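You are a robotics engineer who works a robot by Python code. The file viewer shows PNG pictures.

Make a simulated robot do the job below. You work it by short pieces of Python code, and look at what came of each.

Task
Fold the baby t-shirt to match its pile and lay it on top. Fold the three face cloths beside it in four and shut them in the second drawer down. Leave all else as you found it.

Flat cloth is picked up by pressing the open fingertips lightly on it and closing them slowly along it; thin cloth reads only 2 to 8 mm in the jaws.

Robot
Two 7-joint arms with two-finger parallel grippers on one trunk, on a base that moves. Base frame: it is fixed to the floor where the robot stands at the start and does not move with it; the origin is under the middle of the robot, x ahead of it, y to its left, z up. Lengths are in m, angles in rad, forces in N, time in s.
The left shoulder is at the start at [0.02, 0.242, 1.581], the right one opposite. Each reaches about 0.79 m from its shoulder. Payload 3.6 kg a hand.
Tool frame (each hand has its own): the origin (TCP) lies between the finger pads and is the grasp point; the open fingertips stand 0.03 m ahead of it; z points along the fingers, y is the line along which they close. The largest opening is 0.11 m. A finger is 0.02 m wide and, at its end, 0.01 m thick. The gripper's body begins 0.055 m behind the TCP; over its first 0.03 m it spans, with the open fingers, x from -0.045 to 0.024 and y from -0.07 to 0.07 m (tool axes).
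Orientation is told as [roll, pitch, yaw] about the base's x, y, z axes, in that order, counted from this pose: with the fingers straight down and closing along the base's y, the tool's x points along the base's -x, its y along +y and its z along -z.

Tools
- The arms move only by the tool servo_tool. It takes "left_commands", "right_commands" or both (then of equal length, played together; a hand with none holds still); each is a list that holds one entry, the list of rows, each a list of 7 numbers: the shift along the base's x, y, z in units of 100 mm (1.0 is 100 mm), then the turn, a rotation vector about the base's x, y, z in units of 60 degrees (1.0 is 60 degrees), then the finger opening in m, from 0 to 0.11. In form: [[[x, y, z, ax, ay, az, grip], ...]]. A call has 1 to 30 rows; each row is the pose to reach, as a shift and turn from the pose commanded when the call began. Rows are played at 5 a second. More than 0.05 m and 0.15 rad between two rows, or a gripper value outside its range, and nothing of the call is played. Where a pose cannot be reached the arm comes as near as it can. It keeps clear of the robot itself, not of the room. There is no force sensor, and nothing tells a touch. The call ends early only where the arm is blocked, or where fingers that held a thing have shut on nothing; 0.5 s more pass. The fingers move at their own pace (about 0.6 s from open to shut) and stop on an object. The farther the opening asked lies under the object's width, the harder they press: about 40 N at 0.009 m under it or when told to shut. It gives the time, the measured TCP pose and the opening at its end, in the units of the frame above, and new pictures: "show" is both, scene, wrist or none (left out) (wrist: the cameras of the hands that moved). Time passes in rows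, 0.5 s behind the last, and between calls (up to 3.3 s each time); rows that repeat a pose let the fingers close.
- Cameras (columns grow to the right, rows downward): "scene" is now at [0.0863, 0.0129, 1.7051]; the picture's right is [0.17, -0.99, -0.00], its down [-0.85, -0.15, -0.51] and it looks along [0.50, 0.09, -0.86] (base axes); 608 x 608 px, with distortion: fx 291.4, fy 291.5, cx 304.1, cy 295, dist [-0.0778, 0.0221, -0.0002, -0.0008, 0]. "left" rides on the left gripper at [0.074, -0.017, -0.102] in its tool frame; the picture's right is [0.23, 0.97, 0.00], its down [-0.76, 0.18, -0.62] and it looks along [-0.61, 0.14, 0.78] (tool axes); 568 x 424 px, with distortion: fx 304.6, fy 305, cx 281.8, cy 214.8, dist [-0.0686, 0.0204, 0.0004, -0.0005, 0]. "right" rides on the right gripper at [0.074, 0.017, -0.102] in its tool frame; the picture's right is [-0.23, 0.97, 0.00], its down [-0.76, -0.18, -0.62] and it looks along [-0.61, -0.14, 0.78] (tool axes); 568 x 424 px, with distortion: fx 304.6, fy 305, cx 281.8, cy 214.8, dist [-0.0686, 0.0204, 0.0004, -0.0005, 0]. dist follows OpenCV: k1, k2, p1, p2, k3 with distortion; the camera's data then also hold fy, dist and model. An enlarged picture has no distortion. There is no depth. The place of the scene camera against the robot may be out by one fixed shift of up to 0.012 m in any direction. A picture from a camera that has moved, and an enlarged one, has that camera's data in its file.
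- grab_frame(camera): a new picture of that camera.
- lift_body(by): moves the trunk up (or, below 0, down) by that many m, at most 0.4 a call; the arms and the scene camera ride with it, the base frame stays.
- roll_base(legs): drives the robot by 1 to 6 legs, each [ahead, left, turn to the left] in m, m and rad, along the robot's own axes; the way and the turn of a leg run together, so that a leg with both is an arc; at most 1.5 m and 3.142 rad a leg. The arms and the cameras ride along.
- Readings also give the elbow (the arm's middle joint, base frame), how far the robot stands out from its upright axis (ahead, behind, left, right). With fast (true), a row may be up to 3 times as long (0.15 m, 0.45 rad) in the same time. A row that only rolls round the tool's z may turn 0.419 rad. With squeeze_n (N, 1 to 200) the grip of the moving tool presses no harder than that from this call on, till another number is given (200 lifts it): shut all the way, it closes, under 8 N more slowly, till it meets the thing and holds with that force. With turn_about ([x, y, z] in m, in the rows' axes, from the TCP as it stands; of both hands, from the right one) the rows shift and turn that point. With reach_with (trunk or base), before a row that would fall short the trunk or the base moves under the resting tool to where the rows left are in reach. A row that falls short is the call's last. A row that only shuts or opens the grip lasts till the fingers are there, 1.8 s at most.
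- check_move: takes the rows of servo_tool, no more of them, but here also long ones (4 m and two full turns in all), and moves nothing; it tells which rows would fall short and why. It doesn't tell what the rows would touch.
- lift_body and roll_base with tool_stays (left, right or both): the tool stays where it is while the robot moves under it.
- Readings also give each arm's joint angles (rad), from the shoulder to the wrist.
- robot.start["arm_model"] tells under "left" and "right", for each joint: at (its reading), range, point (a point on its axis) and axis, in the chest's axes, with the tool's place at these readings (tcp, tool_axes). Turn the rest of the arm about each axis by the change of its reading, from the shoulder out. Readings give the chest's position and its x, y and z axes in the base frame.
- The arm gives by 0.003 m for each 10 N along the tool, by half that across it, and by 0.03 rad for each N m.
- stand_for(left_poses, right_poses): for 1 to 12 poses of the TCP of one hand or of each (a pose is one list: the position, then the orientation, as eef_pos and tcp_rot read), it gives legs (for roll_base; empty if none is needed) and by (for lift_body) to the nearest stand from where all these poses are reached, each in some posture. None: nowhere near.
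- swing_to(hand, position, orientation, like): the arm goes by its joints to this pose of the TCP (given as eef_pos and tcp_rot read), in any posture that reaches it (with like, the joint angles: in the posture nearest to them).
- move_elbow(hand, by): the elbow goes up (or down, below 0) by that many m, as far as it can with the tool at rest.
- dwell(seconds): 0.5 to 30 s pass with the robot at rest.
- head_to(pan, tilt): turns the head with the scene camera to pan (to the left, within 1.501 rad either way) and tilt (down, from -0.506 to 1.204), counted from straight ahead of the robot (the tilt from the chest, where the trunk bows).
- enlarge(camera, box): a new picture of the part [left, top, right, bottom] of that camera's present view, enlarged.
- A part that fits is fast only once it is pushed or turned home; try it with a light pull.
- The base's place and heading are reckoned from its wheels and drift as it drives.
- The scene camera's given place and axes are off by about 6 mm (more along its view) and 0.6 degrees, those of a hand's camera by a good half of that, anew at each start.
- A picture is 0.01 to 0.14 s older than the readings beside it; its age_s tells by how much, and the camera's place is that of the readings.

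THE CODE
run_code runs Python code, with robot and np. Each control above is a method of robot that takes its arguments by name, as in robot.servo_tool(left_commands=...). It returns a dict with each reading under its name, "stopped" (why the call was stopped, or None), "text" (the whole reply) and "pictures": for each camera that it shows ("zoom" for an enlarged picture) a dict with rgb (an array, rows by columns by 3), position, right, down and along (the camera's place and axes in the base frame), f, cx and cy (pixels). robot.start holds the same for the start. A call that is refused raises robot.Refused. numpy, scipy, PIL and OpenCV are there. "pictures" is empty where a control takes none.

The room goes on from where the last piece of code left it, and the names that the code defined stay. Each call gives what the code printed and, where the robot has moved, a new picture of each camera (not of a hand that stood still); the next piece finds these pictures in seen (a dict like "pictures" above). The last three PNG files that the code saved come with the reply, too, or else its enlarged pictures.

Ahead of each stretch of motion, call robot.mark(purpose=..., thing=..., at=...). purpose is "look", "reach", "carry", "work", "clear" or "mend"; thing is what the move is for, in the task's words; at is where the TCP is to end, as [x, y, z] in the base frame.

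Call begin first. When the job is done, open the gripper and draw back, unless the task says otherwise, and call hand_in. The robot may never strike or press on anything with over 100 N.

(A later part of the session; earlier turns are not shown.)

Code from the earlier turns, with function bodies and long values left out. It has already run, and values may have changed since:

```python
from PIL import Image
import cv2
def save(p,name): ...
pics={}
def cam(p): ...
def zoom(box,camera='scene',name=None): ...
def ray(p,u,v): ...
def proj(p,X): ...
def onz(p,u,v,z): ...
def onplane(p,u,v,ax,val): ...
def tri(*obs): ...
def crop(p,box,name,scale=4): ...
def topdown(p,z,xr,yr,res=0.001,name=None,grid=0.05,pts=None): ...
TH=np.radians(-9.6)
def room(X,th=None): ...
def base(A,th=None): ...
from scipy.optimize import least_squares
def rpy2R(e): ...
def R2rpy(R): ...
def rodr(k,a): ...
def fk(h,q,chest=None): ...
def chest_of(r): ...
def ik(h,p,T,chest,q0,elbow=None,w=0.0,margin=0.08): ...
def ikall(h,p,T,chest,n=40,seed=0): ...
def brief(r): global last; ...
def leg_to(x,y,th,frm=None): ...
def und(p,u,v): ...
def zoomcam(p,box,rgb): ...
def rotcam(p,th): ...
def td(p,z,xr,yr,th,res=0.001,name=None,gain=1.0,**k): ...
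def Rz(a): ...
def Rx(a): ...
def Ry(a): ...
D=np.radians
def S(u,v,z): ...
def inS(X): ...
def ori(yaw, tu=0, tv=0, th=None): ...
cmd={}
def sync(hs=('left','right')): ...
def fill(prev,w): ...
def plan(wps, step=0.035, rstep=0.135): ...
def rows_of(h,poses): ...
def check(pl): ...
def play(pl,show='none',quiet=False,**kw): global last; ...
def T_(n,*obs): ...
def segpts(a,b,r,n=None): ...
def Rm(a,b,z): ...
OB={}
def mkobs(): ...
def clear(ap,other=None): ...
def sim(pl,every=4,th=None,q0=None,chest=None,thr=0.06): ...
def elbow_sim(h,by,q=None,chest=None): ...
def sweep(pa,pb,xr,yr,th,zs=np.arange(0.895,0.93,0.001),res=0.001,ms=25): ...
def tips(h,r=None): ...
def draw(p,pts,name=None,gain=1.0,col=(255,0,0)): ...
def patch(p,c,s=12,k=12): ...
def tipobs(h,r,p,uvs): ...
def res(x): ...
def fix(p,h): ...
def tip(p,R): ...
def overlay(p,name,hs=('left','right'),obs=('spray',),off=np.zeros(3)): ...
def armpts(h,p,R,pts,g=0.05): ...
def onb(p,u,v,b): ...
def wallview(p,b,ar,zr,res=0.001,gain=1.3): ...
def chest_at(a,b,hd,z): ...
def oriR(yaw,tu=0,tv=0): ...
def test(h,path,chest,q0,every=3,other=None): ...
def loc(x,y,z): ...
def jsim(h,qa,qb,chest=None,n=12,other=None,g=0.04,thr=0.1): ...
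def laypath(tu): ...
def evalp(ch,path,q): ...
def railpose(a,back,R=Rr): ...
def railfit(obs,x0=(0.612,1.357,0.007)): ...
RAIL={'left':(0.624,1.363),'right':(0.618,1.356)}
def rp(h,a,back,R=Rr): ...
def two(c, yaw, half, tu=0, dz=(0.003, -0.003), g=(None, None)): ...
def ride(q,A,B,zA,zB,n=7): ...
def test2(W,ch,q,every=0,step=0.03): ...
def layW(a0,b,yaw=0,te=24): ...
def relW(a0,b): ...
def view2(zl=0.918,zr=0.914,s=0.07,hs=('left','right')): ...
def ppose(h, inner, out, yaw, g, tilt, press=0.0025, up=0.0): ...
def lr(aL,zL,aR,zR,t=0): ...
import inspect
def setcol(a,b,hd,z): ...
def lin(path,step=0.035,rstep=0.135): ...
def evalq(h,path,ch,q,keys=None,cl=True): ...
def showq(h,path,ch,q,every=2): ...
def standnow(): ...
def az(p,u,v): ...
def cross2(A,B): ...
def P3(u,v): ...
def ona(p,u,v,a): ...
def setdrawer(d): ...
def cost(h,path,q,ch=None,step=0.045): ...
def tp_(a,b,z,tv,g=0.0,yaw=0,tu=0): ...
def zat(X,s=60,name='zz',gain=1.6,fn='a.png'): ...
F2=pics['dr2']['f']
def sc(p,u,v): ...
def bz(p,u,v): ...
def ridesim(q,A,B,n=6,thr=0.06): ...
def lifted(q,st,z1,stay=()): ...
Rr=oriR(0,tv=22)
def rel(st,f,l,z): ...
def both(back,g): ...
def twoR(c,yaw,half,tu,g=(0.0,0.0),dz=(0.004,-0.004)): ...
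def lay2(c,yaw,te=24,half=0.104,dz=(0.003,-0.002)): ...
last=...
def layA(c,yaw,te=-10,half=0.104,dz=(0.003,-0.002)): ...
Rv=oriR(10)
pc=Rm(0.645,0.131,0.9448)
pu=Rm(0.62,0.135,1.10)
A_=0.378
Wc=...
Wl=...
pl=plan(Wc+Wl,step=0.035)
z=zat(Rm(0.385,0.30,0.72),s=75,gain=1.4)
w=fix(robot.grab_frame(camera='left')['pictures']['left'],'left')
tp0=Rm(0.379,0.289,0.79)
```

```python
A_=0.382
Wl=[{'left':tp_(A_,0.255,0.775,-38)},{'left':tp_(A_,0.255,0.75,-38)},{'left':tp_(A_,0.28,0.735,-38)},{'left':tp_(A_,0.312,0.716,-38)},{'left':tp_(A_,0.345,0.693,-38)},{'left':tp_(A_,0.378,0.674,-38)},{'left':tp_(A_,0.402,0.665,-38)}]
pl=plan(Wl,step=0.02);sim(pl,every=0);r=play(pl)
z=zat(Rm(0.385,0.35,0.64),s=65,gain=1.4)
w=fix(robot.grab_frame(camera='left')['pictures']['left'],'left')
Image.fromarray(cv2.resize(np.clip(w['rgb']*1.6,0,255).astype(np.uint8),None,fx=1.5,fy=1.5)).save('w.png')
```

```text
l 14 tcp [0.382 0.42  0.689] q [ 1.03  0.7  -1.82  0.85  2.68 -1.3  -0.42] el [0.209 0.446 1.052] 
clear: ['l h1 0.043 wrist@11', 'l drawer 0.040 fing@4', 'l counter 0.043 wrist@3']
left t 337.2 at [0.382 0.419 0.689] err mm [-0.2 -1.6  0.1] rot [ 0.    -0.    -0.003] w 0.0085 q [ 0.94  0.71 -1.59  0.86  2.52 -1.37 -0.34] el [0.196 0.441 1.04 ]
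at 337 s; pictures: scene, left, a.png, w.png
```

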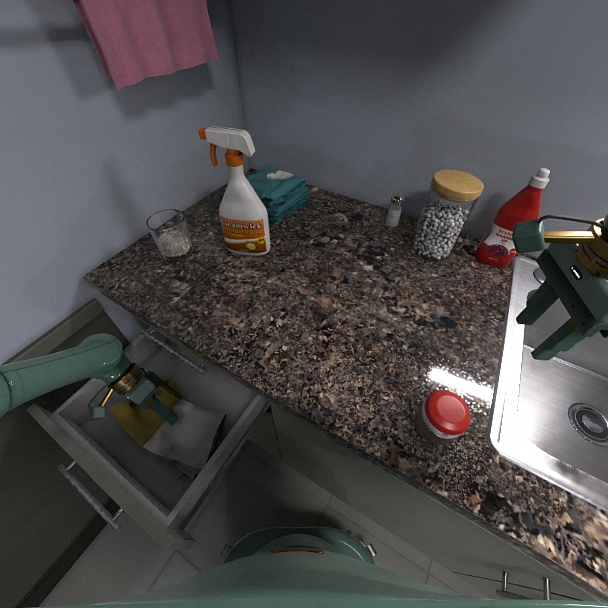

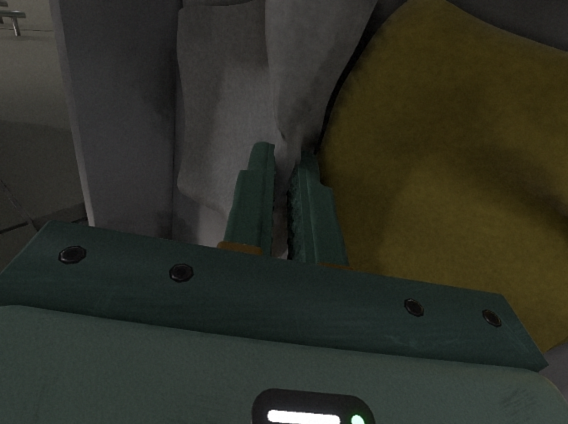

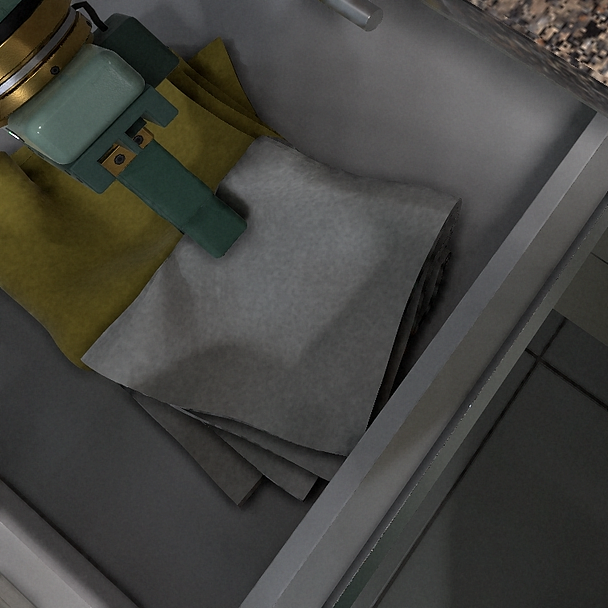

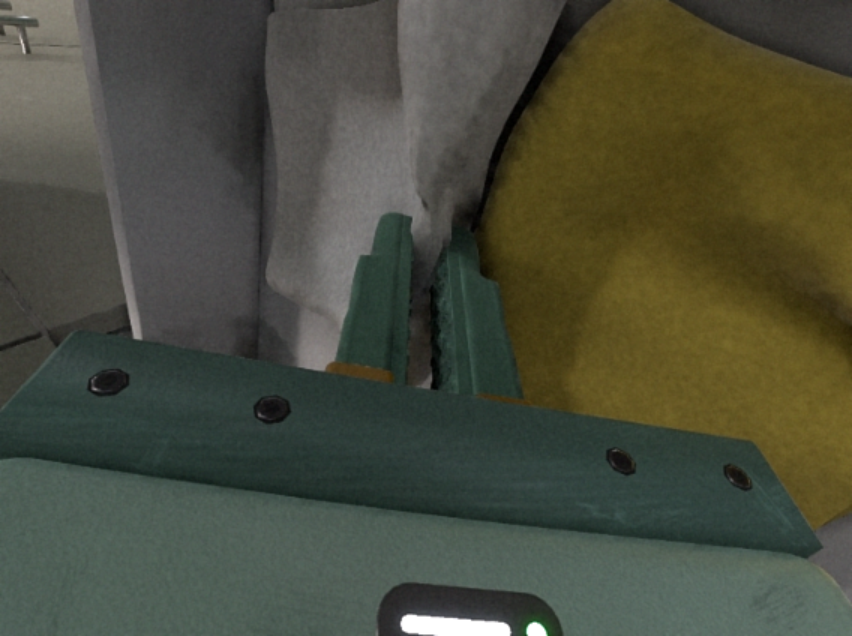

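```python
p0,R0_,_=cmd['left']
robot.mark(purpose='clear',thing='grey face cloth',at=[float(x) for x in Rm(0.385,0.40,0.90)])
W=[{'left':(p0+Rm(0,-0.002,0.004),R0_,0.027),'n':3},{'left':(p0+Rm(0,0.026,0.026),R0_,0.027),'n':3},{'left':tp_(0.378,0.425,0.76,-28,0.035)},{'left':(Rm(0.38,0.39,0.91),oriR(-12,tv=-5),0.044)}]
pl=plan(W,step=0.04);sim(pl,every=0);r=play(pl)
w=fix(robot.grab_frame(camera='left')['pictures']['left'],'left');pics['dl3']=w
td(w,0.64,(0.24,0.52),(0.22,0.66),TH,res=0.0005,name='b.png',grid=0.02,gain=2.0);
```

```text
l 11 tcp [0.38 0.39 0.91] q [ 1.52  1.15 -1.77  2.1   1.84 -1.5   0.66] el [0.12  0.502 1.184] 
clear: ['l cloths 0.052 upper@11', 'l h1 0.043 wrist@1', 'l lwall 0.059 wrist@5', 'l counter 0.044 wrist@5']
left t 340.5 at [0.38  0.389 0.911] err mm [-0.3 -1.1  0.9] rot [-0.002 -0.     0.001] w 0.0447 q [ 1.48  1.15 -1.73  2.1   1.84 -1.52  0.66] el [0.118 0.502 1.18 ]
at 340 s; pictures: scene, left, b.png
```

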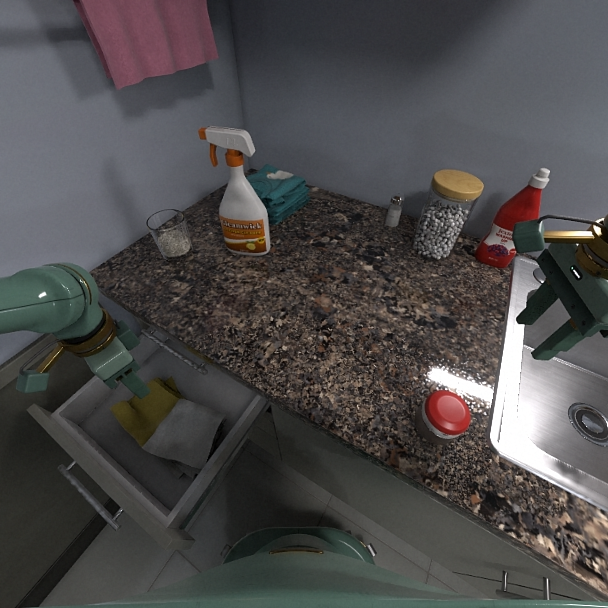

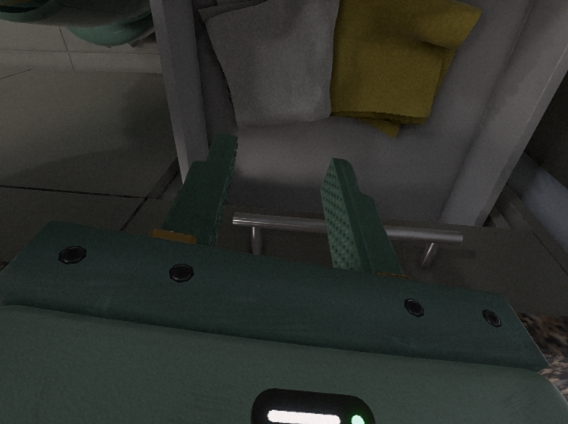

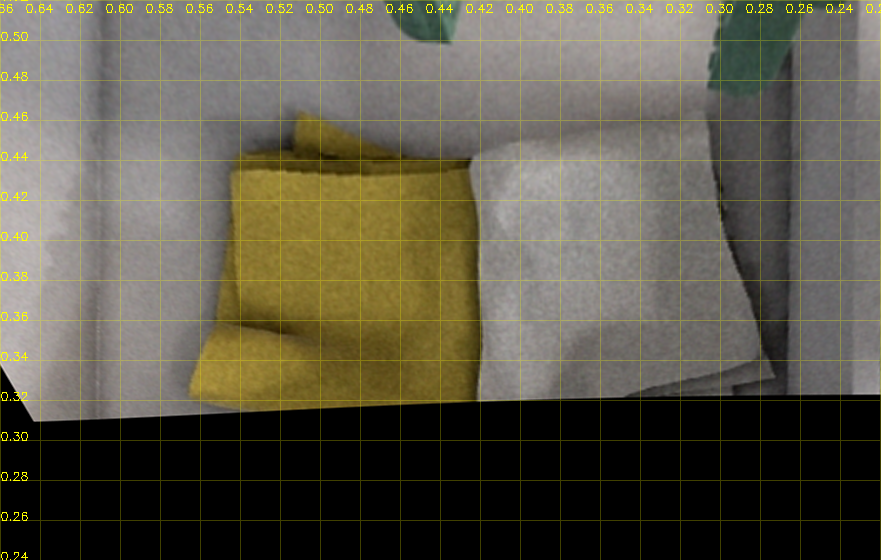

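```python
OB['cloths']=np.vstack([segpts(Rm(0.69,0.62,zz),Rm(0.96,0.62,zz),0.02) for zz in np.arange(1.23,1.36,0.025)])
pk=pics['pk0']
print('pink near edge',[np.round(onb(pk,250,200,bb),3) for bb in (0.605,0.615,0.625)])
st0=standnow();q0={h:np.array(last[h+'_joint angles']) for h in ('left','right')}
RAIL['left']=(0.626,1.364);RAIL['right']=(0.6225,1.354)
for RS3,tu_,tv_ in [((0.19,0.04,80,1.52),20,35),((0.19,0.04,80,1.46),25,35),((0.19,0.04,84,1.52),25,30)]:
    print('==',RS3,tu_,tv_);setcol(*st0)
    dR=Rz(D(st0[2]-RS3[2]));Rp=oriR(0,tu=tu_,tv=tv_)
    Wr=[{'left':(rel(st0,0.40,0.25,1.07),dR@Rr,0.044),'right':(rel(st0,0.44,-0.115,1.08),dR@oriR(0,tu=10,tv=25),0.044)}]
    q2=test2(Wr,chest_of(last),q0)
    lo_=(*RS3[:3],st0[3]);q3=lifted(q2,lo_,RS3[3]);ch=chest_at(*RS3);setcol(*RS3)
    q4=test2([{'right':(rp('right',0.715,0.07,Rp),Rp,0.044)},{'right':(rp('right',0.715,-0.006,Rp),Rp,0.044)}],ch,q3,every=6)
    q5=test2([{'right':(rp('right',0.715,0.025,Rp),Rp,0.0)},{'right':(rp('right',0.25,0.025,Rp),Rp,0.0)}],ch,q4,every=6)
    q6=test2([{'left':(rp('left',0.25,0.06),Rr,0.044),'right':(rp('right',0.45,0.06),Rr,0.044)},{'left':(rp('left',0.25,-0.006),Rr,0.044),'right':(rp('right',0.45,-0.006),Rr,0.044)}],ch,q5)
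setcol(*st0)
```

```text
pink near edge [array([0.663, 0.605, 1.364]), array([0.673, 0.615, 1.357]), array([0.684, 0.625, 1.351])]
== (0.19, 0.04, 80, 1.52) 20 35
l 6 tcp [0.419 0.369 1.07 ] q [ 1.83  1.1  -1.6   2.41  1.9  -1.89  0.52] el [0.139 0.502 1.238] 
r 6 tcp [0.641 0.076 1.08 ] q [ 2.06  0.55 -1.84  2.18 -2.35  1.76 -0.61] el [ 0.677 -0.208  1.309] 
clear: []
left lifted [ 1.71  1.03 -1.63  2.24  1.86 -1.82  0.4 ] err 0.0 el [-0.261  0.329  1.543]
right lifted [ 1.93  0.52 -1.87  2.02 -2.32  1.67 -0.69] err 0.0 el [0.608 0.263 1.609]
r 0 tcp [0.409 0.467 1.383] q [ 1.94  0.58 -1.89  2.   -2.32  1.65 -0.75] el [0.623 0.251 1.61 ] 
r 6 tcp [0.572 0.528 1.412] q [ 1.99  0.83 -1.98  1.77 -2.34  1.48 -1.09] el [0.679 0.195 1.601] 
r 12 tcp [0.698 0.596 1.392] q [ 1.84  0.81 -1.95  1.29 -2.26  1.18 -1.33] el [0.677 0.209 1.569] 
r 13 tcp [0.707 0.61  1.373] q [ 1.77  0.77 -1.93  1.18 -2.23  1.12 -1.35] el [0.669 0.222 1.557] 
clear: ['r rail 0.008 fing@13', 'r cloths -0.004 fing@13', 'r shelf 0.026 upper@10', 'r lwall 0.018 fing@13']
r 0 tcp [0.702 0.601 1.384] q [ 1.81  0.8  -1.94  1.25 -2.25  1.16 -1.33] el [0.674 0.214 1.564] 
r 6 tcp [0.551 0.593 1.396] q [ 1.89  0.62 -1.97  1.53 -2.41  1.41 -1.01] el [0.635 0.247 1.592] 
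r 12 tcp [0.377 0.593 1.396] q [ 1.89  0.23 -1.94  1.46 -2.42  1.62 -0.81] el [0.526 0.307 1.604] 
r 17 tcp [0.231 0.593 1.396] q [ 1.85 -0.19 -1.9   1.11 -2.38  1.72 -0.82] el [0.397 0.323 1.591] 
clear: ['r rail 0.000 fing@0', 'r cloths -0.013 fing@0', 'r shelf 0.031 upper@1', 'r other 0.065 hand@17', 'r lwall 0.044 fing@0']
l 12 tcp [0.25  0.617 1.386] q [ 1.67  0.15 -1.58  1.17  1.84 -1.77  0.19] el [-0.007  0.413  1.548] 
r 12 tcp [0.45  0.614 1.376] q [ 1.73  0.44 -1.73  1.23 -2.06  1.44 -1.34] el [0.589 0.288 1.559] 
clear: ['l rail 0.005 fing@12', 'l other 0.046 hand@5', 'l lwall 0.011 fing@12', 'r rail 0.007 fing@12', 'r other 0.046 hand@5', 'r lwall 0.014 fing@12']
== (0.19, 0.04, 80, 1.46) 25 35
l 6 tcp [0.419 0.369 1.07 ] q [ 1.83  1.1  -1.6   2.41  1.9  -1.89  0.52] el [0.139 0.502 1.238] 
r 6 tcp [0.641 0.076 1.08 ] q [ 2.06  0.55 -1.84  2.18 -2.35  1.76 -0.61] el [ 0.677 -0.208  1.309] 
clear: []
left lifted [ 1.72  1.04 -1.63  2.25  1.86 -1.82  0.41] err 0.0 el [-0.262  0.33   1.483]
right lifted [ 1.94  0.52 -1.87  2.03 -2.32  1.67 -0.69] err 0.0 el [0.609 0.265 1.549]
r 0 tcp [0.407 0.466 1.328] q [ 1.96  0.57 -1.89  2.01 -2.32  1.67 -0.74] el [0.621 0.254 1.553] 
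r 6 tcp [0.552 0.523 1.383] q [ 2.08  0.77 -1.98  1.79 -2.33  1.59 -1.08] el [0.666 0.203 1.564] 
r 12 tcp [0.683 0.584 1.409] q [ 2.03  0.79 -1.99  1.37 -2.31  1.4  -1.35] el [0.671 0.204 1.551] 
r 14 tcp [0.705 0.61  1.372] q [ 1.91  0.74 -1.97  1.2  -2.28  1.27 -1.37] el [0.662 0.225 1.527] 
clear: ['r rail 0.008 fing@14', 'r cloths -0.004 fing@14', 'r shelf 0.034 upper@10', 'r lwall 0.018 fing@14']
r 0 tcp [0.698 0.602 1.383] q [ 1.94  0.76 -1.98  1.26 -2.3   1.31 -1.36] el [0.665 0.218 1.535] 
r 6 tcp [0.546 0.594 1.395] q [ 2.02  0.56 -1.99  1.49 -2.39  1.56 -1.08] el [0.619 0.251 1.566] 
r 12 tcp [0.372 0.594 1.395] q [ 2.01  0.16 -1.95  1.39 -2.37  1.75 -0.92] el [0.504 0.303 1.579] 
r 17 tcp [0.227 0.594 1.395] q [ 1.97 -0.28 -1.92  0.97 -2.32  1.84 -0.97] el [0.37  0.312 1.56 ] 
clear: ['r rail -0.000 fing@0', 'r cloths -0.014 fing@0', 'r shelf 0.041 upper@1', 'r other 0.063 wrist@17', 'r lwall 0.044 fing@0']
l 12 tcp [0.25  0.617 1.386] q [ 1.79  0.13 -1.56  1.13  1.97 -1.87  0.19] el [-0.003  0.41   1.522] 
r 12 tcp [0.45  0.614 1.376] q [ 1.83  0.43 -1.7   1.2  -2.03  1.56 -1.42] el [0.585 0.287 1.529] 
clear: ['l rail 0.005 fing@12', 'l other 0.042 hand@5', 'l lwall 0.011 fing@12', 'r rail 0.007 fing@12', 'r other 0.042 hand@5', 'r lwall 0.014 fing@12']
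== (0.19, 0.04, 84, 1.52) 25 30
l 6 tcp [0.419 0.369 1.07 ] q [ 1.81  1.12 -1.58  2.41  1.89 -1.86  0.42] el [0.133 0.503 1.236] 
r 6 tcp [0.641 0.076 1.08 ] q [ 2.06  0.53 -1.84  2.16 -2.35  1.79 -0.56] el [ 0.676 -0.202  1.311] 
clear: []
left lifted [ 1.7   1.05 -1.62  2.25  1.85 -1.79  0.31] err 0.0 el [-0.284  0.292  1.541]
right lifted [ 1.93  0.5  -1.88  2.   -2.32  1.7  -0.64] err 0.0 el [0.586 0.295 1.611]
r 0 tcp [0.38  0.478 1.383] q [ 1.95  0.56 -1.9   1.99 -2.32  1.69 -0.7 ] el [0.601 0.284 1.613] 
r 6 tcp [0.539 0.532 1.41 ] q [ 2.04  0.81 -2.03  1.81 -2.35  1.6  -1.05] el [0.662 0.229 1.613] 
r 12 tcp [0.683 0.589 1.413] q [ 1.97  0.86 -2.06  1.39 -2.32  1.39 -1.33] el [0.674 0.224 1.592] 
r 14 tcp [0.705 0.612 1.373] q [ 1.84  0.81 -2.03  1.22 -2.29  1.26 -1.34] el [0.664 0.242 1.568] 
clear: ['r rail 0.008 fing@14', 'r cloths -0.002 fing@14', 'r shelf 0.040 upper@12', 'r lwall 0.016 fing@14']
r 0 tcp [0.698 0.605 1.385] q [ 1.88  0.83 -2.04  1.28 -2.3   1.3  -1.33] el [0.668 0.236 1.576] 
r 6 tcp [0.546 0.598 1.397] q [ 1.95  0.63 -2.05  1.51 -2.4   1.54 -1.05] el [0.62  0.273 1.604] 
r 12 tcp [0.372 0.598 1.397] q [ 1.92  0.22 -2.    1.4  -2.37  1.73 -0.89] el [0.505 0.327 1.612] 
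r 17 tcp [0.227 0.598 1.397] q [ 1.86 -0.21 -1.97  1.   -2.32  1.83 -0.94] el [0.371 0.335 1.593] 
clear: ['r rail -0.001 fing@0', 'r cloths -0.013 fing@0', 'r shelf 0.041 upper@1', 'r lwall 0.042 fing@0']
l 13 tcp [0.25  0.617 1.386] q [ 1.67  0.03 -1.57  1.05  1.84 -1.74  0.1 ] el [0.003 0.395 1.547] 
r 13 tcp [0.45  0.614 1.376] q [ 1.75  0.56 -1.74  1.34 -2.08  1.45 -1.28] el [0.603 0.297 1.562] 
clear: ['l rail 0.005 fing@13', 'l other 0.052 hand@8', 'l lwall 0.011 fing@13', 'r rail 0.007 fing@13', 'r other 0.052 hand@8', 'r lwall 0.014 fing@13']
at 340 s; pictures: none, as the robot has not moved
```

```python
RS3=(0.16,0.04,82,1.49);Rp=oriR(0,tu=26,tv=32);dR=Rz(D(st0[2]-RS3[2]))
Wr=[{'left':(rel(st0,0.40,0.24,1.08),dR@Rr,0.044),'right':(rel(st0,0.44,-0.115,1.09),dR@oriR(0,tu=10,tv=25),0.044)}]
pl=plan(Wr,step=0.045);q2=sim(pl,every=0,thr=0.07);c=check(pl)
lo_=(*RS3[:3],st0[3]);ridesim(q2,st0,lo_,n=5);q3=lifted(q2,lo_,RS3[3]);ch=chest_at(*RS3);setcol(*RS3)
q4=test2([{'right':(rp('right',0.715,0.07,Rp),Rp,0.044)},{'right':(rp('right',0.715,-0.006,Rp),Rp,0.044)}],ch,q3,every=6)
q5=test2([{'right':(rp('right',0.715,0.028,Rp),Rp,0.0)},{'right':(rp('right',0.23,0.028,Rp),Rp,0.0)}],ch,q4)
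q6=test2([{'left':(rp('left',0.23,0.06),Rr,0.044),'right':(rp('right',0.43,0.06),Rr,0.044)},{'left':(rp('left',0.23,-0.006),Rr,0.044),'right':(rp('right',0.43,-0.006),Rr,0.044)}],ch,q5)
setcol(*st0)
if 'every row' in c['text']:
    robot.mark(purpose='reach',thing='pink face cloth',at=[float(x) for x in rp('right',0.715,-0.006,Rp)])
    r=play(pl)
    if not r['bad']:
        P_=Rm(RS3[0],RS3[1],0);r=robot.roll_base(legs=[leg_to(P_[0],P_[1],TH+D(RS3[2]))]);last=r;sync();print(r['stopped'],standnow())
        if not r['stopped']:
            r=robot.lift_body(by=RS3[3]-standnow()[3]);last=r;sync();print(r['stopped'],standnow(),room(r['left_eef_pos']),room(r['right_eef_pos']),room(r['right_elbow']));setcol(*standnow())
```

```text
l 6 tcp [0.424 0.36  1.08 ] q [ 1.85  1.07 -1.59  2.4   1.94 -1.9   0.51] el [0.147 0.502 1.244] 
r 6 tcp [0.641 0.076 1.09 ] q [ 2.08  0.54 -1.82  2.16 -2.33  1.78 -0.6 ] el [ 0.675 -0.207  1.315] 
clear: []
check: every row is in reach
[ 0.2  -0.05 30.91  1.22] l [0.428 0.36  1.077] el [0.152 0.501 1.242] {} r [0.645 0.076 1.087] el [ 0.681 -0.205  1.313] {}
[ 0.19 -0.03 43.69  1.22] l [0.32  0.422 1.077] el [0.02  0.499 1.242] {} r [0.595 0.194 1.087] el [ 0.693 -0.073  1.313] {}
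[ 0.18 -0.01 56.46  1.22] l [0.206 0.462 1.077] el [-0.103  0.471  1.242] {} r [0.525 0.3   1.087] el [0.679 0.061 1.313] {}
[ 0.17  0.02 69.23  1.22] l [0.092 0.478 1.077] el [-0.213  0.419  1.242] {} r [0.438 0.391 1.087] el [0.641 0.192 1.313] {}
[ 0.16  0.04 82.    1.22] l [-0.019  0.472  1.077] el [-0.303  0.347  1.242] {} r [0.338 0.463 1.087] el [0.58  0.315 1.313] {}
left lifted [ 1.74  1.01 -1.62  2.25  1.9  -1.83  0.39] err 0.0 el [-0.296  0.318  1.518]
right lifted [ 1.95  0.51 -1.86  2.01 -2.3   1.7  -0.68] err 0.0 el [0.568 0.278 1.586]
r 0 tcp [0.365 0.473 1.365] q [ 1.98  0.57 -1.89  2.   -2.3   1.69 -0.74] el [0.583 0.267 1.588] 
r 6 tcp [0.532 0.528 1.4  ] q [ 2.07  0.82 -2.02  1.78 -2.34  1.6  -1.11] el [0.639 0.21  1.588] 
r 12 tcp [0.682 0.587 1.411] q [ 1.99  0.84 -2.03  1.31 -2.3   1.37 -1.41] el [0.646 0.211 1.568] 
r 14 tcp [0.705 0.611 1.372] q [ 1.86  0.79 -2.    1.13 -2.25  1.24 -1.43] el [0.635 0.233 1.544] 
clear: ['r rail 0.008 fing@14', 'r cloths -0.002 fing@14', 'r shelf 0.061 upper@10', 'r lwall 0.017 fing@14']
r 18 tcp [0.205 0.595 1.398] q [ 1.93 -0.23 -1.95  1.   -2.32  1.86 -0.97] el [0.345 0.324 1.58 ] 
clear: ['r rail 0.001 fing@0', 'r cloths -0.012 fing@0', 'r shelf 0.065 upper@1', 'r lwall 0.044 fing@0']
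l 12 tcp [0.23  0.617 1.386] q [ 1.72  0.05 -1.56  1.05  1.9  -1.81  0.14] el [-0.019  0.402  1.534] 
r 12 tcp [0.43  0.614 1.376] q [ 1.79  0.52 -1.72  1.27 -2.05  1.5  -1.37] el [0.57  0.289 1.545] 
clear: ['l rail 0.006 fing@12', 'l other 0.046 hand@5', 'l lwall 0.011 fing@12', 'r rail 0.007 fing@12', 'r other 0.046 hand@5', 'r lwall 0.014 fing@12']
left t 342.3 at [0.424 0.358 1.08 ] err mm [-0.  -1.8  0.3] rot [ 0.006 -0.     0.   ] w 0.0447 q [ 1.85  1.06 -1.58  2.41  1.95 -1.92  0.53] el [0.15  0.502 1.244]
right t 342.3 at [0.641 0.077 1.09 ] err mm [ 0.1  0.4 -0.3] rot [0.003 0.001 0.001] w 0.0437 q [ 2.09  0.54 -1.83  2.17 -2.32  1.77 -0.6 ] el [ 0.674 -0.207  1.317]
None (0.1566, 0.0412, 82.59482309966688, 1.2178)
None (0.1567, 0.0411, 82.5375273201538, 1.4893) [-0.027  0.47   1.353] [0.329 0.465 1.362] [0.558 0.278 1.6  ]
at 349 s; pictures: scene, right, left
```

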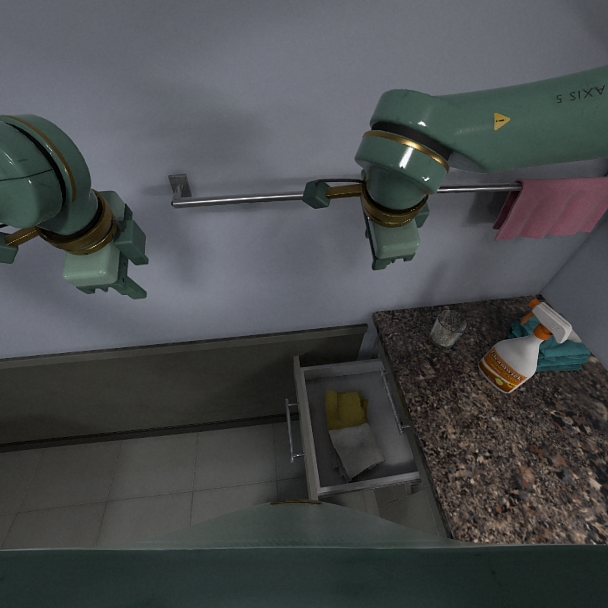

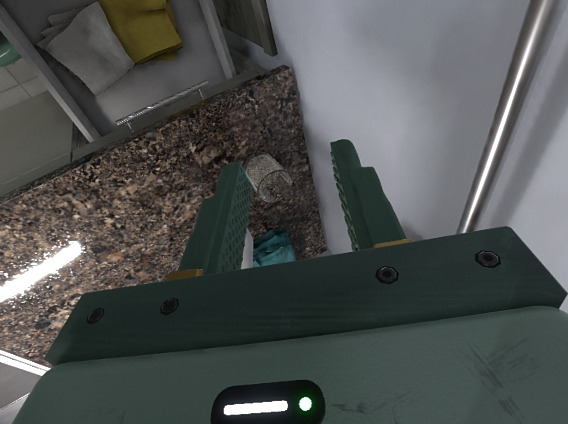

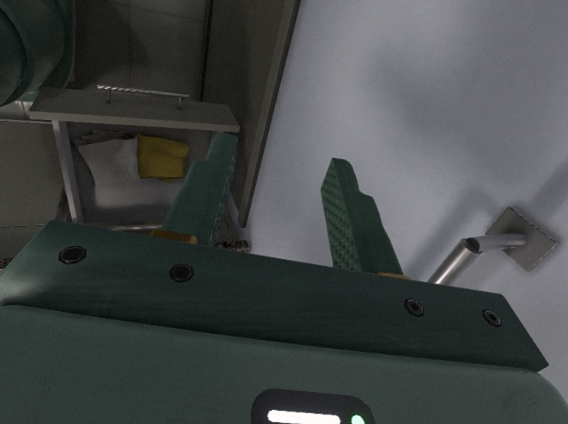

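```python
zr0=fix(zoom((380,0,568,240),'right'),'right');Image.fromarray(np.clip(zr0['rgb']*1.2,0,255).astype(np.uint8)).save('a.png')
pics['pl0']=fix(seen['left'],'left')
pl=plan([{'right':(rp('right',0.55,0.10,Rp),oriR(0,tu=20,tv=30),0.044)},{'right':(rp('right',0.712,0.06,Rp),Rp,0.044)}],step=0.04);sim(pl,every=0,thr=0.07);c=check(pl)
if 'every row' in c['text']:
    r=play(pl)
    zr1=fix(zoom((130,0,430,225),'right'),'right');Image.fromarray(np.clip(zr1['rgb']*1.5,0,255).astype(np.uint8)).save('c.png')
```

```text
r 10 tcp [0.672 0.58  1.423] q [ 2.08  0.86 -2.12  1.37 -2.26  1.37 -1.38] el [0.642 0.205 1.583] 
clear: ['r rail 0.050 fing@10', 'r cloths 0.037 fing@10', 'r shelf 0.068 upper@10', 'r lwall 0.048 fing@10']
check: every row is in reach
right t 351.9 at [0.672 0.58  1.423] err mm [-0.9  0.2  0.2] rot [0.001 0.004 0.003] w 0.0437 q [ 2.07  0.86 -2.11  1.38 -2.26  1.37 -1.38] el [0.643 0.204 1.582]
at 352 s; pictures: scene, right, a.png, c.png
```

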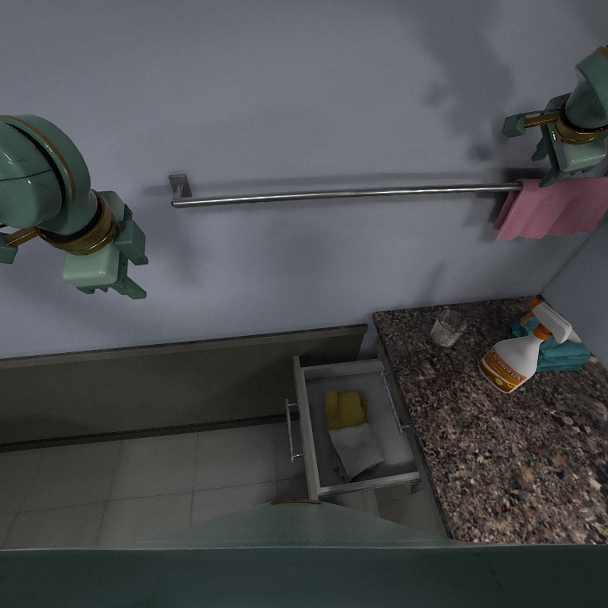

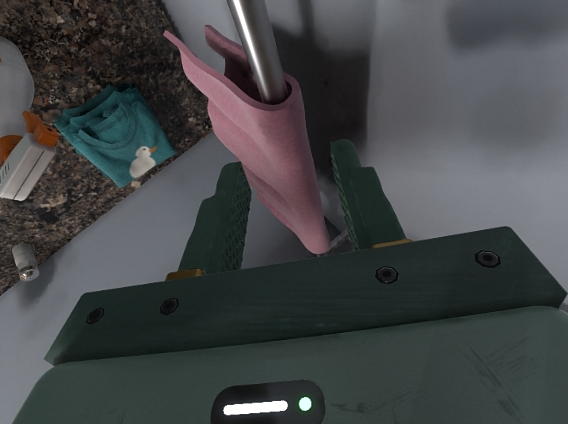

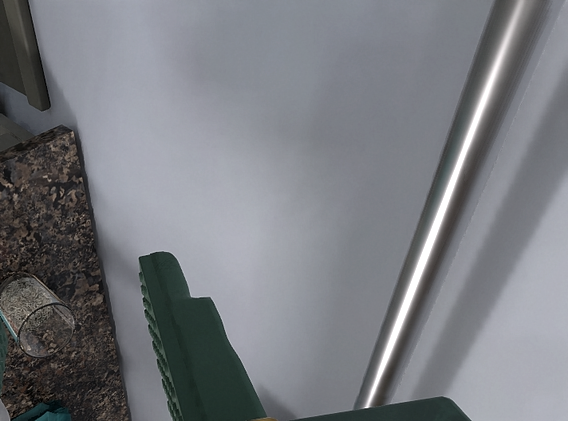

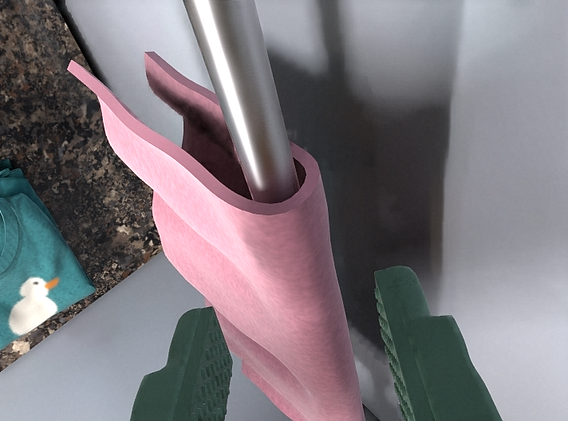

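```python
o1=[(zr1,185,3,1),(zr1,254,3,-1),(zr1,243,176,1),(zr1,294,165,-1)];o0=[(zr0,494,3,1),(zr0,549,5,-1),(zr0,355,406,1),(zr0,386,403,-1)]
print('both',railfit(o1+o0))
def railr(obs,r0=0.008):
    L=[]
    for p,u,v,s in obs:
        o,d=ray(rotcam(p,TH),u,v);d2=d[1:]/np.linalg.norm(d[1:]);L.append((o[1:],np.array([-d2[1],d2[0]]),s))
    rr=least_squares(lambda x:[n@(x-o)+s*r0 for o,n,s in L],(0.62,1.355));return np.round(rr.x,4),np.round(rr.fun*1000,1)
print('near view',railr(o1),'far view',railr(o0))
for zz in (1.366,1.37): print(room(onz(zr1,283,207,zz)))
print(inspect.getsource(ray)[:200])
aa=0.69
print('front',ona(zr1,70,63,aa),'back',ona(zr1,147,53,aa))
T_('front',(zr1,70,63),(pics['pk0'],121,414));T_('back',(zr1,147,54),(pics['pk0'],117,364));T_('top',(zr1,283,207),(pics['pk0'],243,178))
```

```text
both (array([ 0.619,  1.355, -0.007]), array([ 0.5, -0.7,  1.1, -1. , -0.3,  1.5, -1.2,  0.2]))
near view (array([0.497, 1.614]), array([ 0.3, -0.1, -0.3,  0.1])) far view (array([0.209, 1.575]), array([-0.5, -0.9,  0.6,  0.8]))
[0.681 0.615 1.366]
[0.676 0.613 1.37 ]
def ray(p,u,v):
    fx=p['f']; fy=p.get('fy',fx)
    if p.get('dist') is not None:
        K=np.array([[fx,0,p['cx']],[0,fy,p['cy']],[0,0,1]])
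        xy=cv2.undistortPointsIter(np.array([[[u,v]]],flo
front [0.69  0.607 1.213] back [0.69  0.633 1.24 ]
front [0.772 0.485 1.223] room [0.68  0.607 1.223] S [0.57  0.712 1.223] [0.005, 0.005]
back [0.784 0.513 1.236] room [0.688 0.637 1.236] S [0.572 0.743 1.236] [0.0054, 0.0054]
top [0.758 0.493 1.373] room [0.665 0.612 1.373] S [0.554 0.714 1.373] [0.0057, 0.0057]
at 352 s; pictures: none, as the robot has not moved
```

```python
print('near view',railr(o1,-0.008),'far view',railr(o0,-0.008))
print('near view',railr(o1,-0.0075),'far view',railr(o0,-0.0075))
```

```text
near view (array([0.62 , 1.354]), array([-0.3,  0.1,  0.3, -0.1])) far view (array([0.668, 1.329]), array([ 0.5,  0.9, -0.6, -0.8]))
near view (array([0.616, 1.362]), array([-0.3,  0.1,  0.3, -0.1])) far view (array([0.653, 1.337]), array([ 0.5,  0.9, -0.6, -0.7]))
at 352 s; pictures: none, as the robot has not moved
```

```python
RAIL['right']=(0.62,1.354);aP=0.712
def rt(back,g): return {'right':(rp('right',aP,back,Rp),Rp,g)}
r=play(plan([dict(rt(0.015,0.044),n=2),dict(rt(-0.007,0.044),n=2)]))
r=play(plan([dict(rt(-0.007,0.0),n=3)]),squeeze_n=12)
if 0.018<r['right_gripper_width']<0.026:
    robot.mark(purpose='work',thing='pink face cloth',at=[float(x) for x in rp('right',0.23,0.028,Rp)])
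    r=play(plan([dict(rt(0.013,0.0),n=6),dict(rt(0.030,0.0),n=3)]))
    r=play(plan([dict(rt(0.032,0.0),n=2)]),squeeze_n=30)
```

```text
right t 353.2 at [0.702 0.609 1.372] err mm [-0.  -0.1  0.1] rot [0.001 0.004 0.003] w 0.0437 q [ 1.9   0.81 -2.07  1.16 -2.22  1.21 -1.4 ] el [0.633 0.23  1.551]
right t 355.4 at [0.702 0.609 1.372] err mm [0.  0.  0.3] rot [0.002 0.001 0.006] w 0.0216 q [ 1.9   0.81 -2.07  1.16 -2.22  1.2  -1.4 ] el [0.634 0.23  1.55 ]
right t 357.7 at [0.686 0.591 1.4  ] err mm [ 0.  -0.2  0.3] rot [ 0.002  0.001 -0.003] w 0.0058 q [ 2.    0.85 -2.1   1.3  -2.26  1.3  -1.38] el [0.64  0.214 1.568]
right t 358.4 at [0.684 0.59  1.401] err mm [-0.4 -0.1 -0.1] rot [ 0.002  0.001 -0.003] w 0.0051 q [ 2.    0.85 -2.1   1.3  -2.26  1.31 -1.38] el [0.64  0.214 1.569]
at 358 s; pictures: scene, right
```

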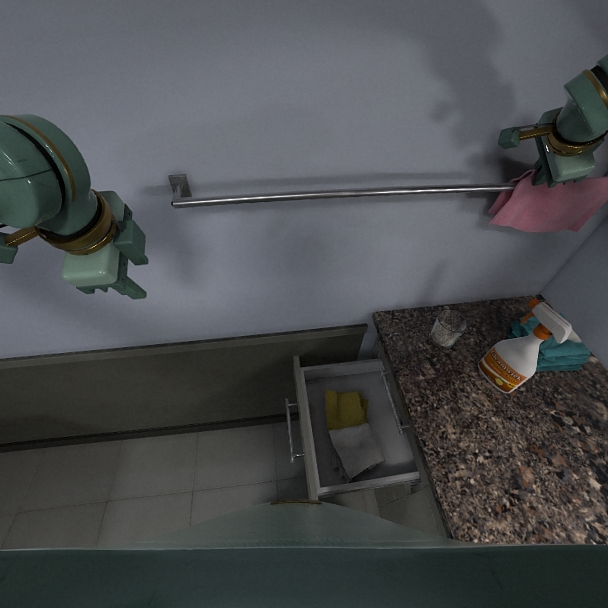

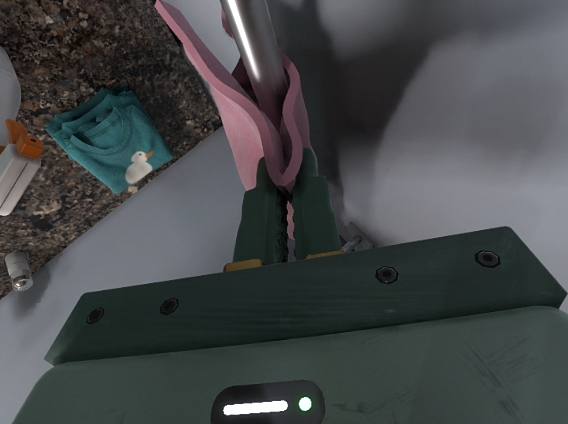

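```python
def sl(a,b=0.622,z=1.383,g=0.0): return {'right':(tip(Rm(a,b,z),Rp),Rp,g)}
r=play(plan([sl(0.675),sl(0.50)],step=0.022))
p=zoom((400,130,600,290),'scene');Image.fromarray(np.clip(p['rgb']*1.5,0,255).astype(np.uint8)).save('a.png')
Image.fromarray(wallview(p,0.605,(0.40,0.85),(1.17,1.43),res=0.0005,gain=1.5)).save('b.png')
```

```text
right t 361.5 at [0.486 0.608 1.406] err mm [-0.4 -0.2  0.2] rot [ 0.001 -0.001 -0.003] w 0.0051 q [ 2.02  0.5  -2.08  1.45 -2.33  1.56 -1.05] el [0.558 0.277 1.6  ]
at 362 s; pictures: scene, right, a.png, b.png
```

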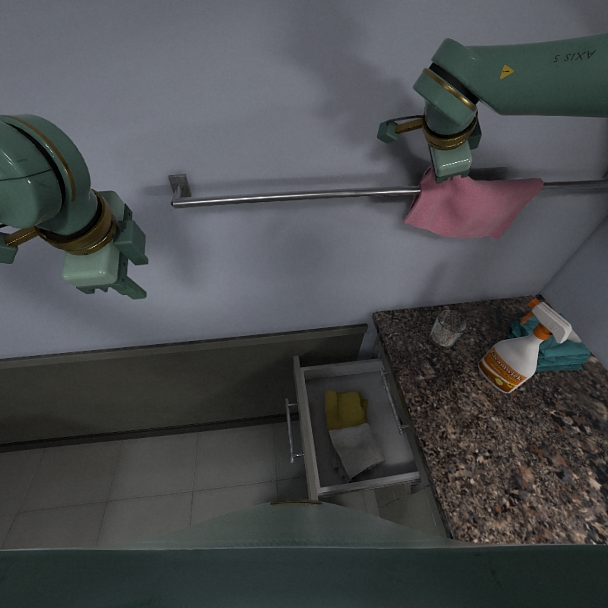

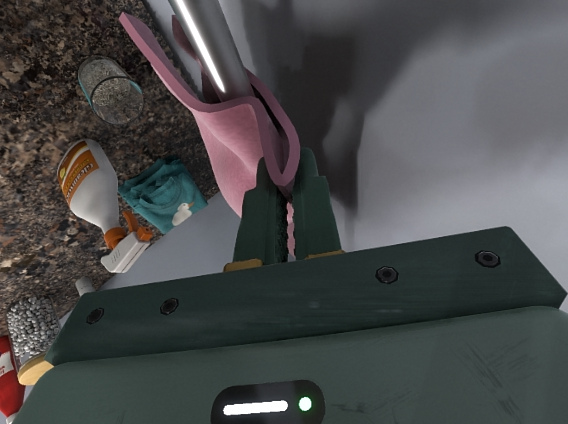

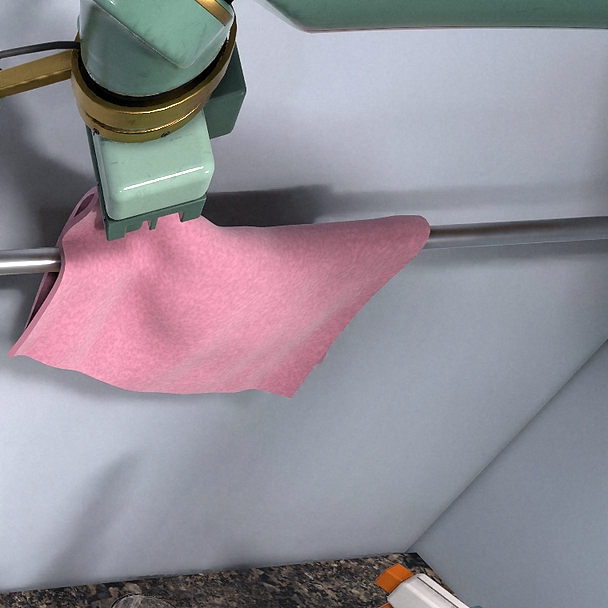

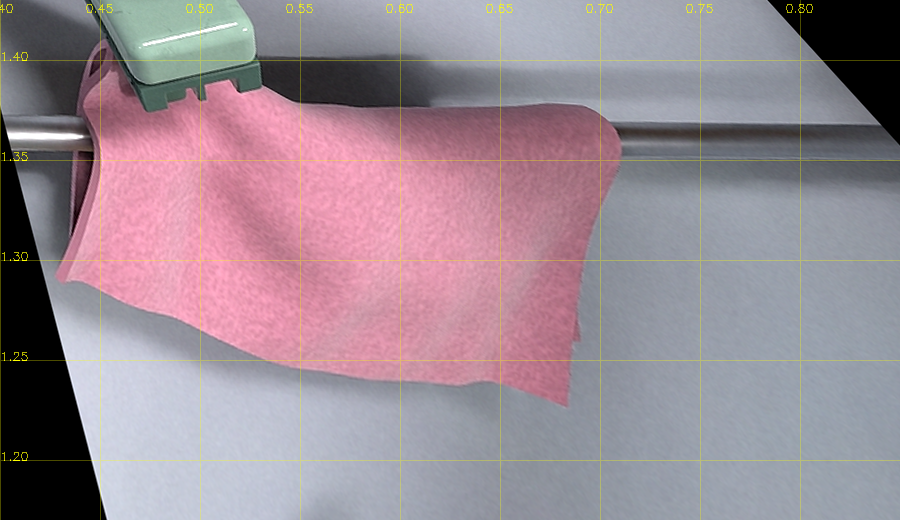

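```python
pl=plan([sl(0.47,0.626),sl(0.25,0.626),dict(sl(0.235,0.624,1.377),n=2)],step=0.024);sim(pl,every=0);r=play(pl)
p=zoom((230,130,430,290),'scene')
Image.fromarray(wallview(p,0.605,(0.12,0.55),(1.17,1.43),res=0.0005,gain=1.5)).save('b.png')
```

```text
r 13 tcp [0.222 0.61  1.4  ] q [ 1.94 -0.19 -2.    1.01 -2.26  1.79 -0.97] el [0.352 0.328 1.585] 
clear: ['r rail 0.009 fing@13', 'r lwall 0.035 fing@6']
right t 365.3 at [0.221 0.61  1.4  ] err mm [-0.7 -0.2  0.3] rot [ 0.005 -0.001 -0.003] w 0.0051 q [ 1.95 -0.19 -2.02  1.01 -2.23  1.78 -0.96] el [0.35  0.326 1.588]
at 365 s; pictures: scene, right, b.png
```

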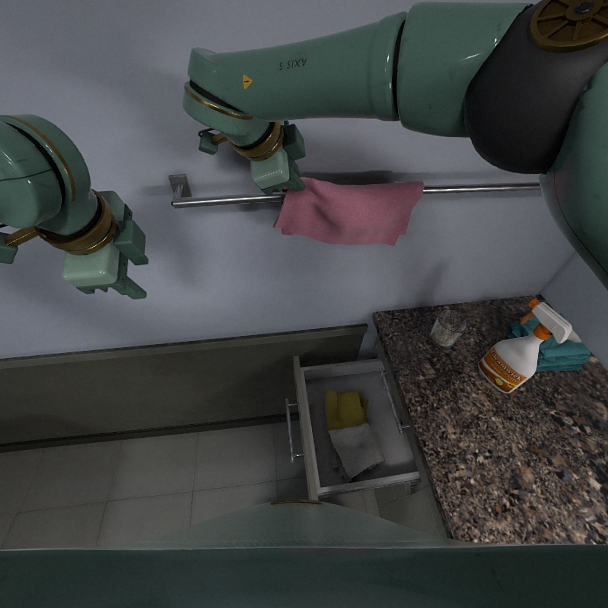

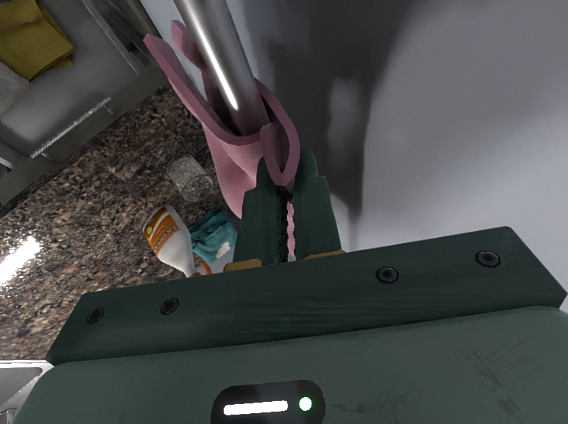

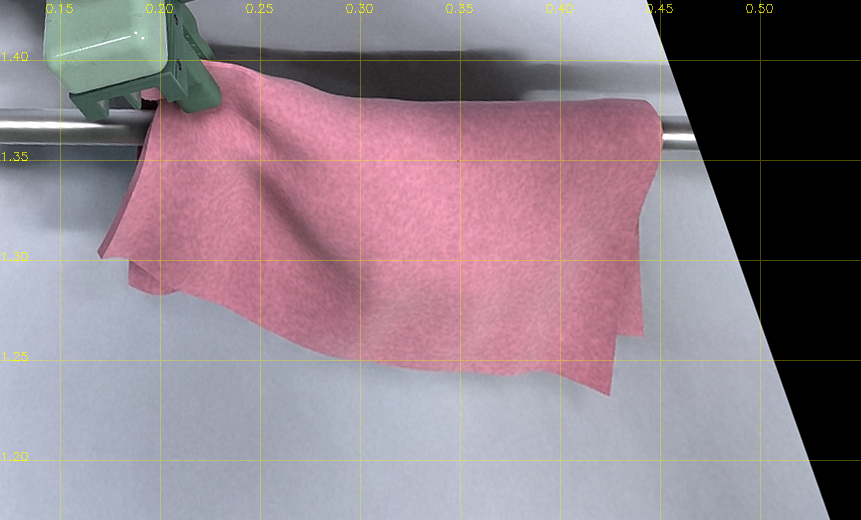

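```python
robot.mark(purpose='clear',thing='pink face cloth',at=[float(x) for x in sl(0.235,0.60,1.42)['right'][0]])
r=play(plan([dict(sl(0.235,0.624,1.377,0.04),n=3),dict(sl(0.235,0.605,1.415,0.044),n=2)]),quiet=True,squeeze_n=200)
aL,aR=0.232,0.435;RAIL['left']=(0.626,1.364);RAIL['right']=(0.6225,1.354)
robot.mark(purpose='reach',thing='pink face cloth',at=[float(x) for x in rp('left',aL,-0.006)])
W=[{'left':(Rm(0.06,0.52,1.42),Rr,0.044),'right':(rp('right',0.36,0.07),oriR(0,tu=10,tv=26),0.044)},{'left':(rp('left',aL,0.06),Rr,0.044),'right':(rp('right',aR,0.06),Rr,0.044)}]
pl=plan(W,step=0.04);sim(pl,every=0);c=check(pl)
pics['pr2']=fix(robot.grab_frame(camera='right')['pictures']['right'],'right')
if 'every row' in c['text'] and not r['bad']:
    r=play(pl)
    zl1=fix(zoom((150,0,450,225),'left'),'left');zr1=fix(zoom((130,60,430,285),'right'),'right')
    Image.fromarray(np.clip(zl1['rgb']*1.4,0,255).astype(np.uint8)).save('b.png');Image.fromarray(np.clip(zr1['rgb']*1.3,0,255).astype(np.uint8)).save('c.png')
    p=zoom((250,130,450,290),'scene')
    Image.fromarray(wallview(p,0.605,(0.12,0.55),(1.17,1.43),res=0.0005,gain=1.5)).save('a.png')
```

```text
l 8 tcp [0.232 0.592 1.447] q [ 1.81  0.02 -1.49  1.07  2.03 -1.97  0.24] el [-0.021  0.394  1.565] 
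r 8 tcp [0.435 0.589 1.437] q [ 1.97  0.59 -1.81  1.37 -1.93  1.56 -1.39] el [0.579 0.268 1.59 ] 
clear: ['l rail 0.059 fing@6', 'l other 0.056 hand@8', 'l lwall 0.035 fing@8', 'r rail 0.054 fing@0', 'r other 0.056 hand@8', 'r lwall 0.038 fing@0']
check: every row is in reach
left t 371.1 at [0.232 0.592 1.447] err mm [-0.5 -0.8 -0.4] rot [ 0.001 -0.003 -0.   ] w 0.0447 q [ 1.82  0.03 -1.5   1.09  2.03 -1.96  0.24] el [-0.023  0.394  1.567]
right t 371.1 at [0.435 0.59  1.437] err mm [ 0.5  1.2 -0.1] rot [ 0.    -0.     0.002] w 0.0441 q [ 1.98  0.58 -1.83  1.36 -1.92  1.55 -1.39] el [0.579 0.267 1.591]
at 371 s; pictures: scene, right, left, b.png, c.png, a.png
```

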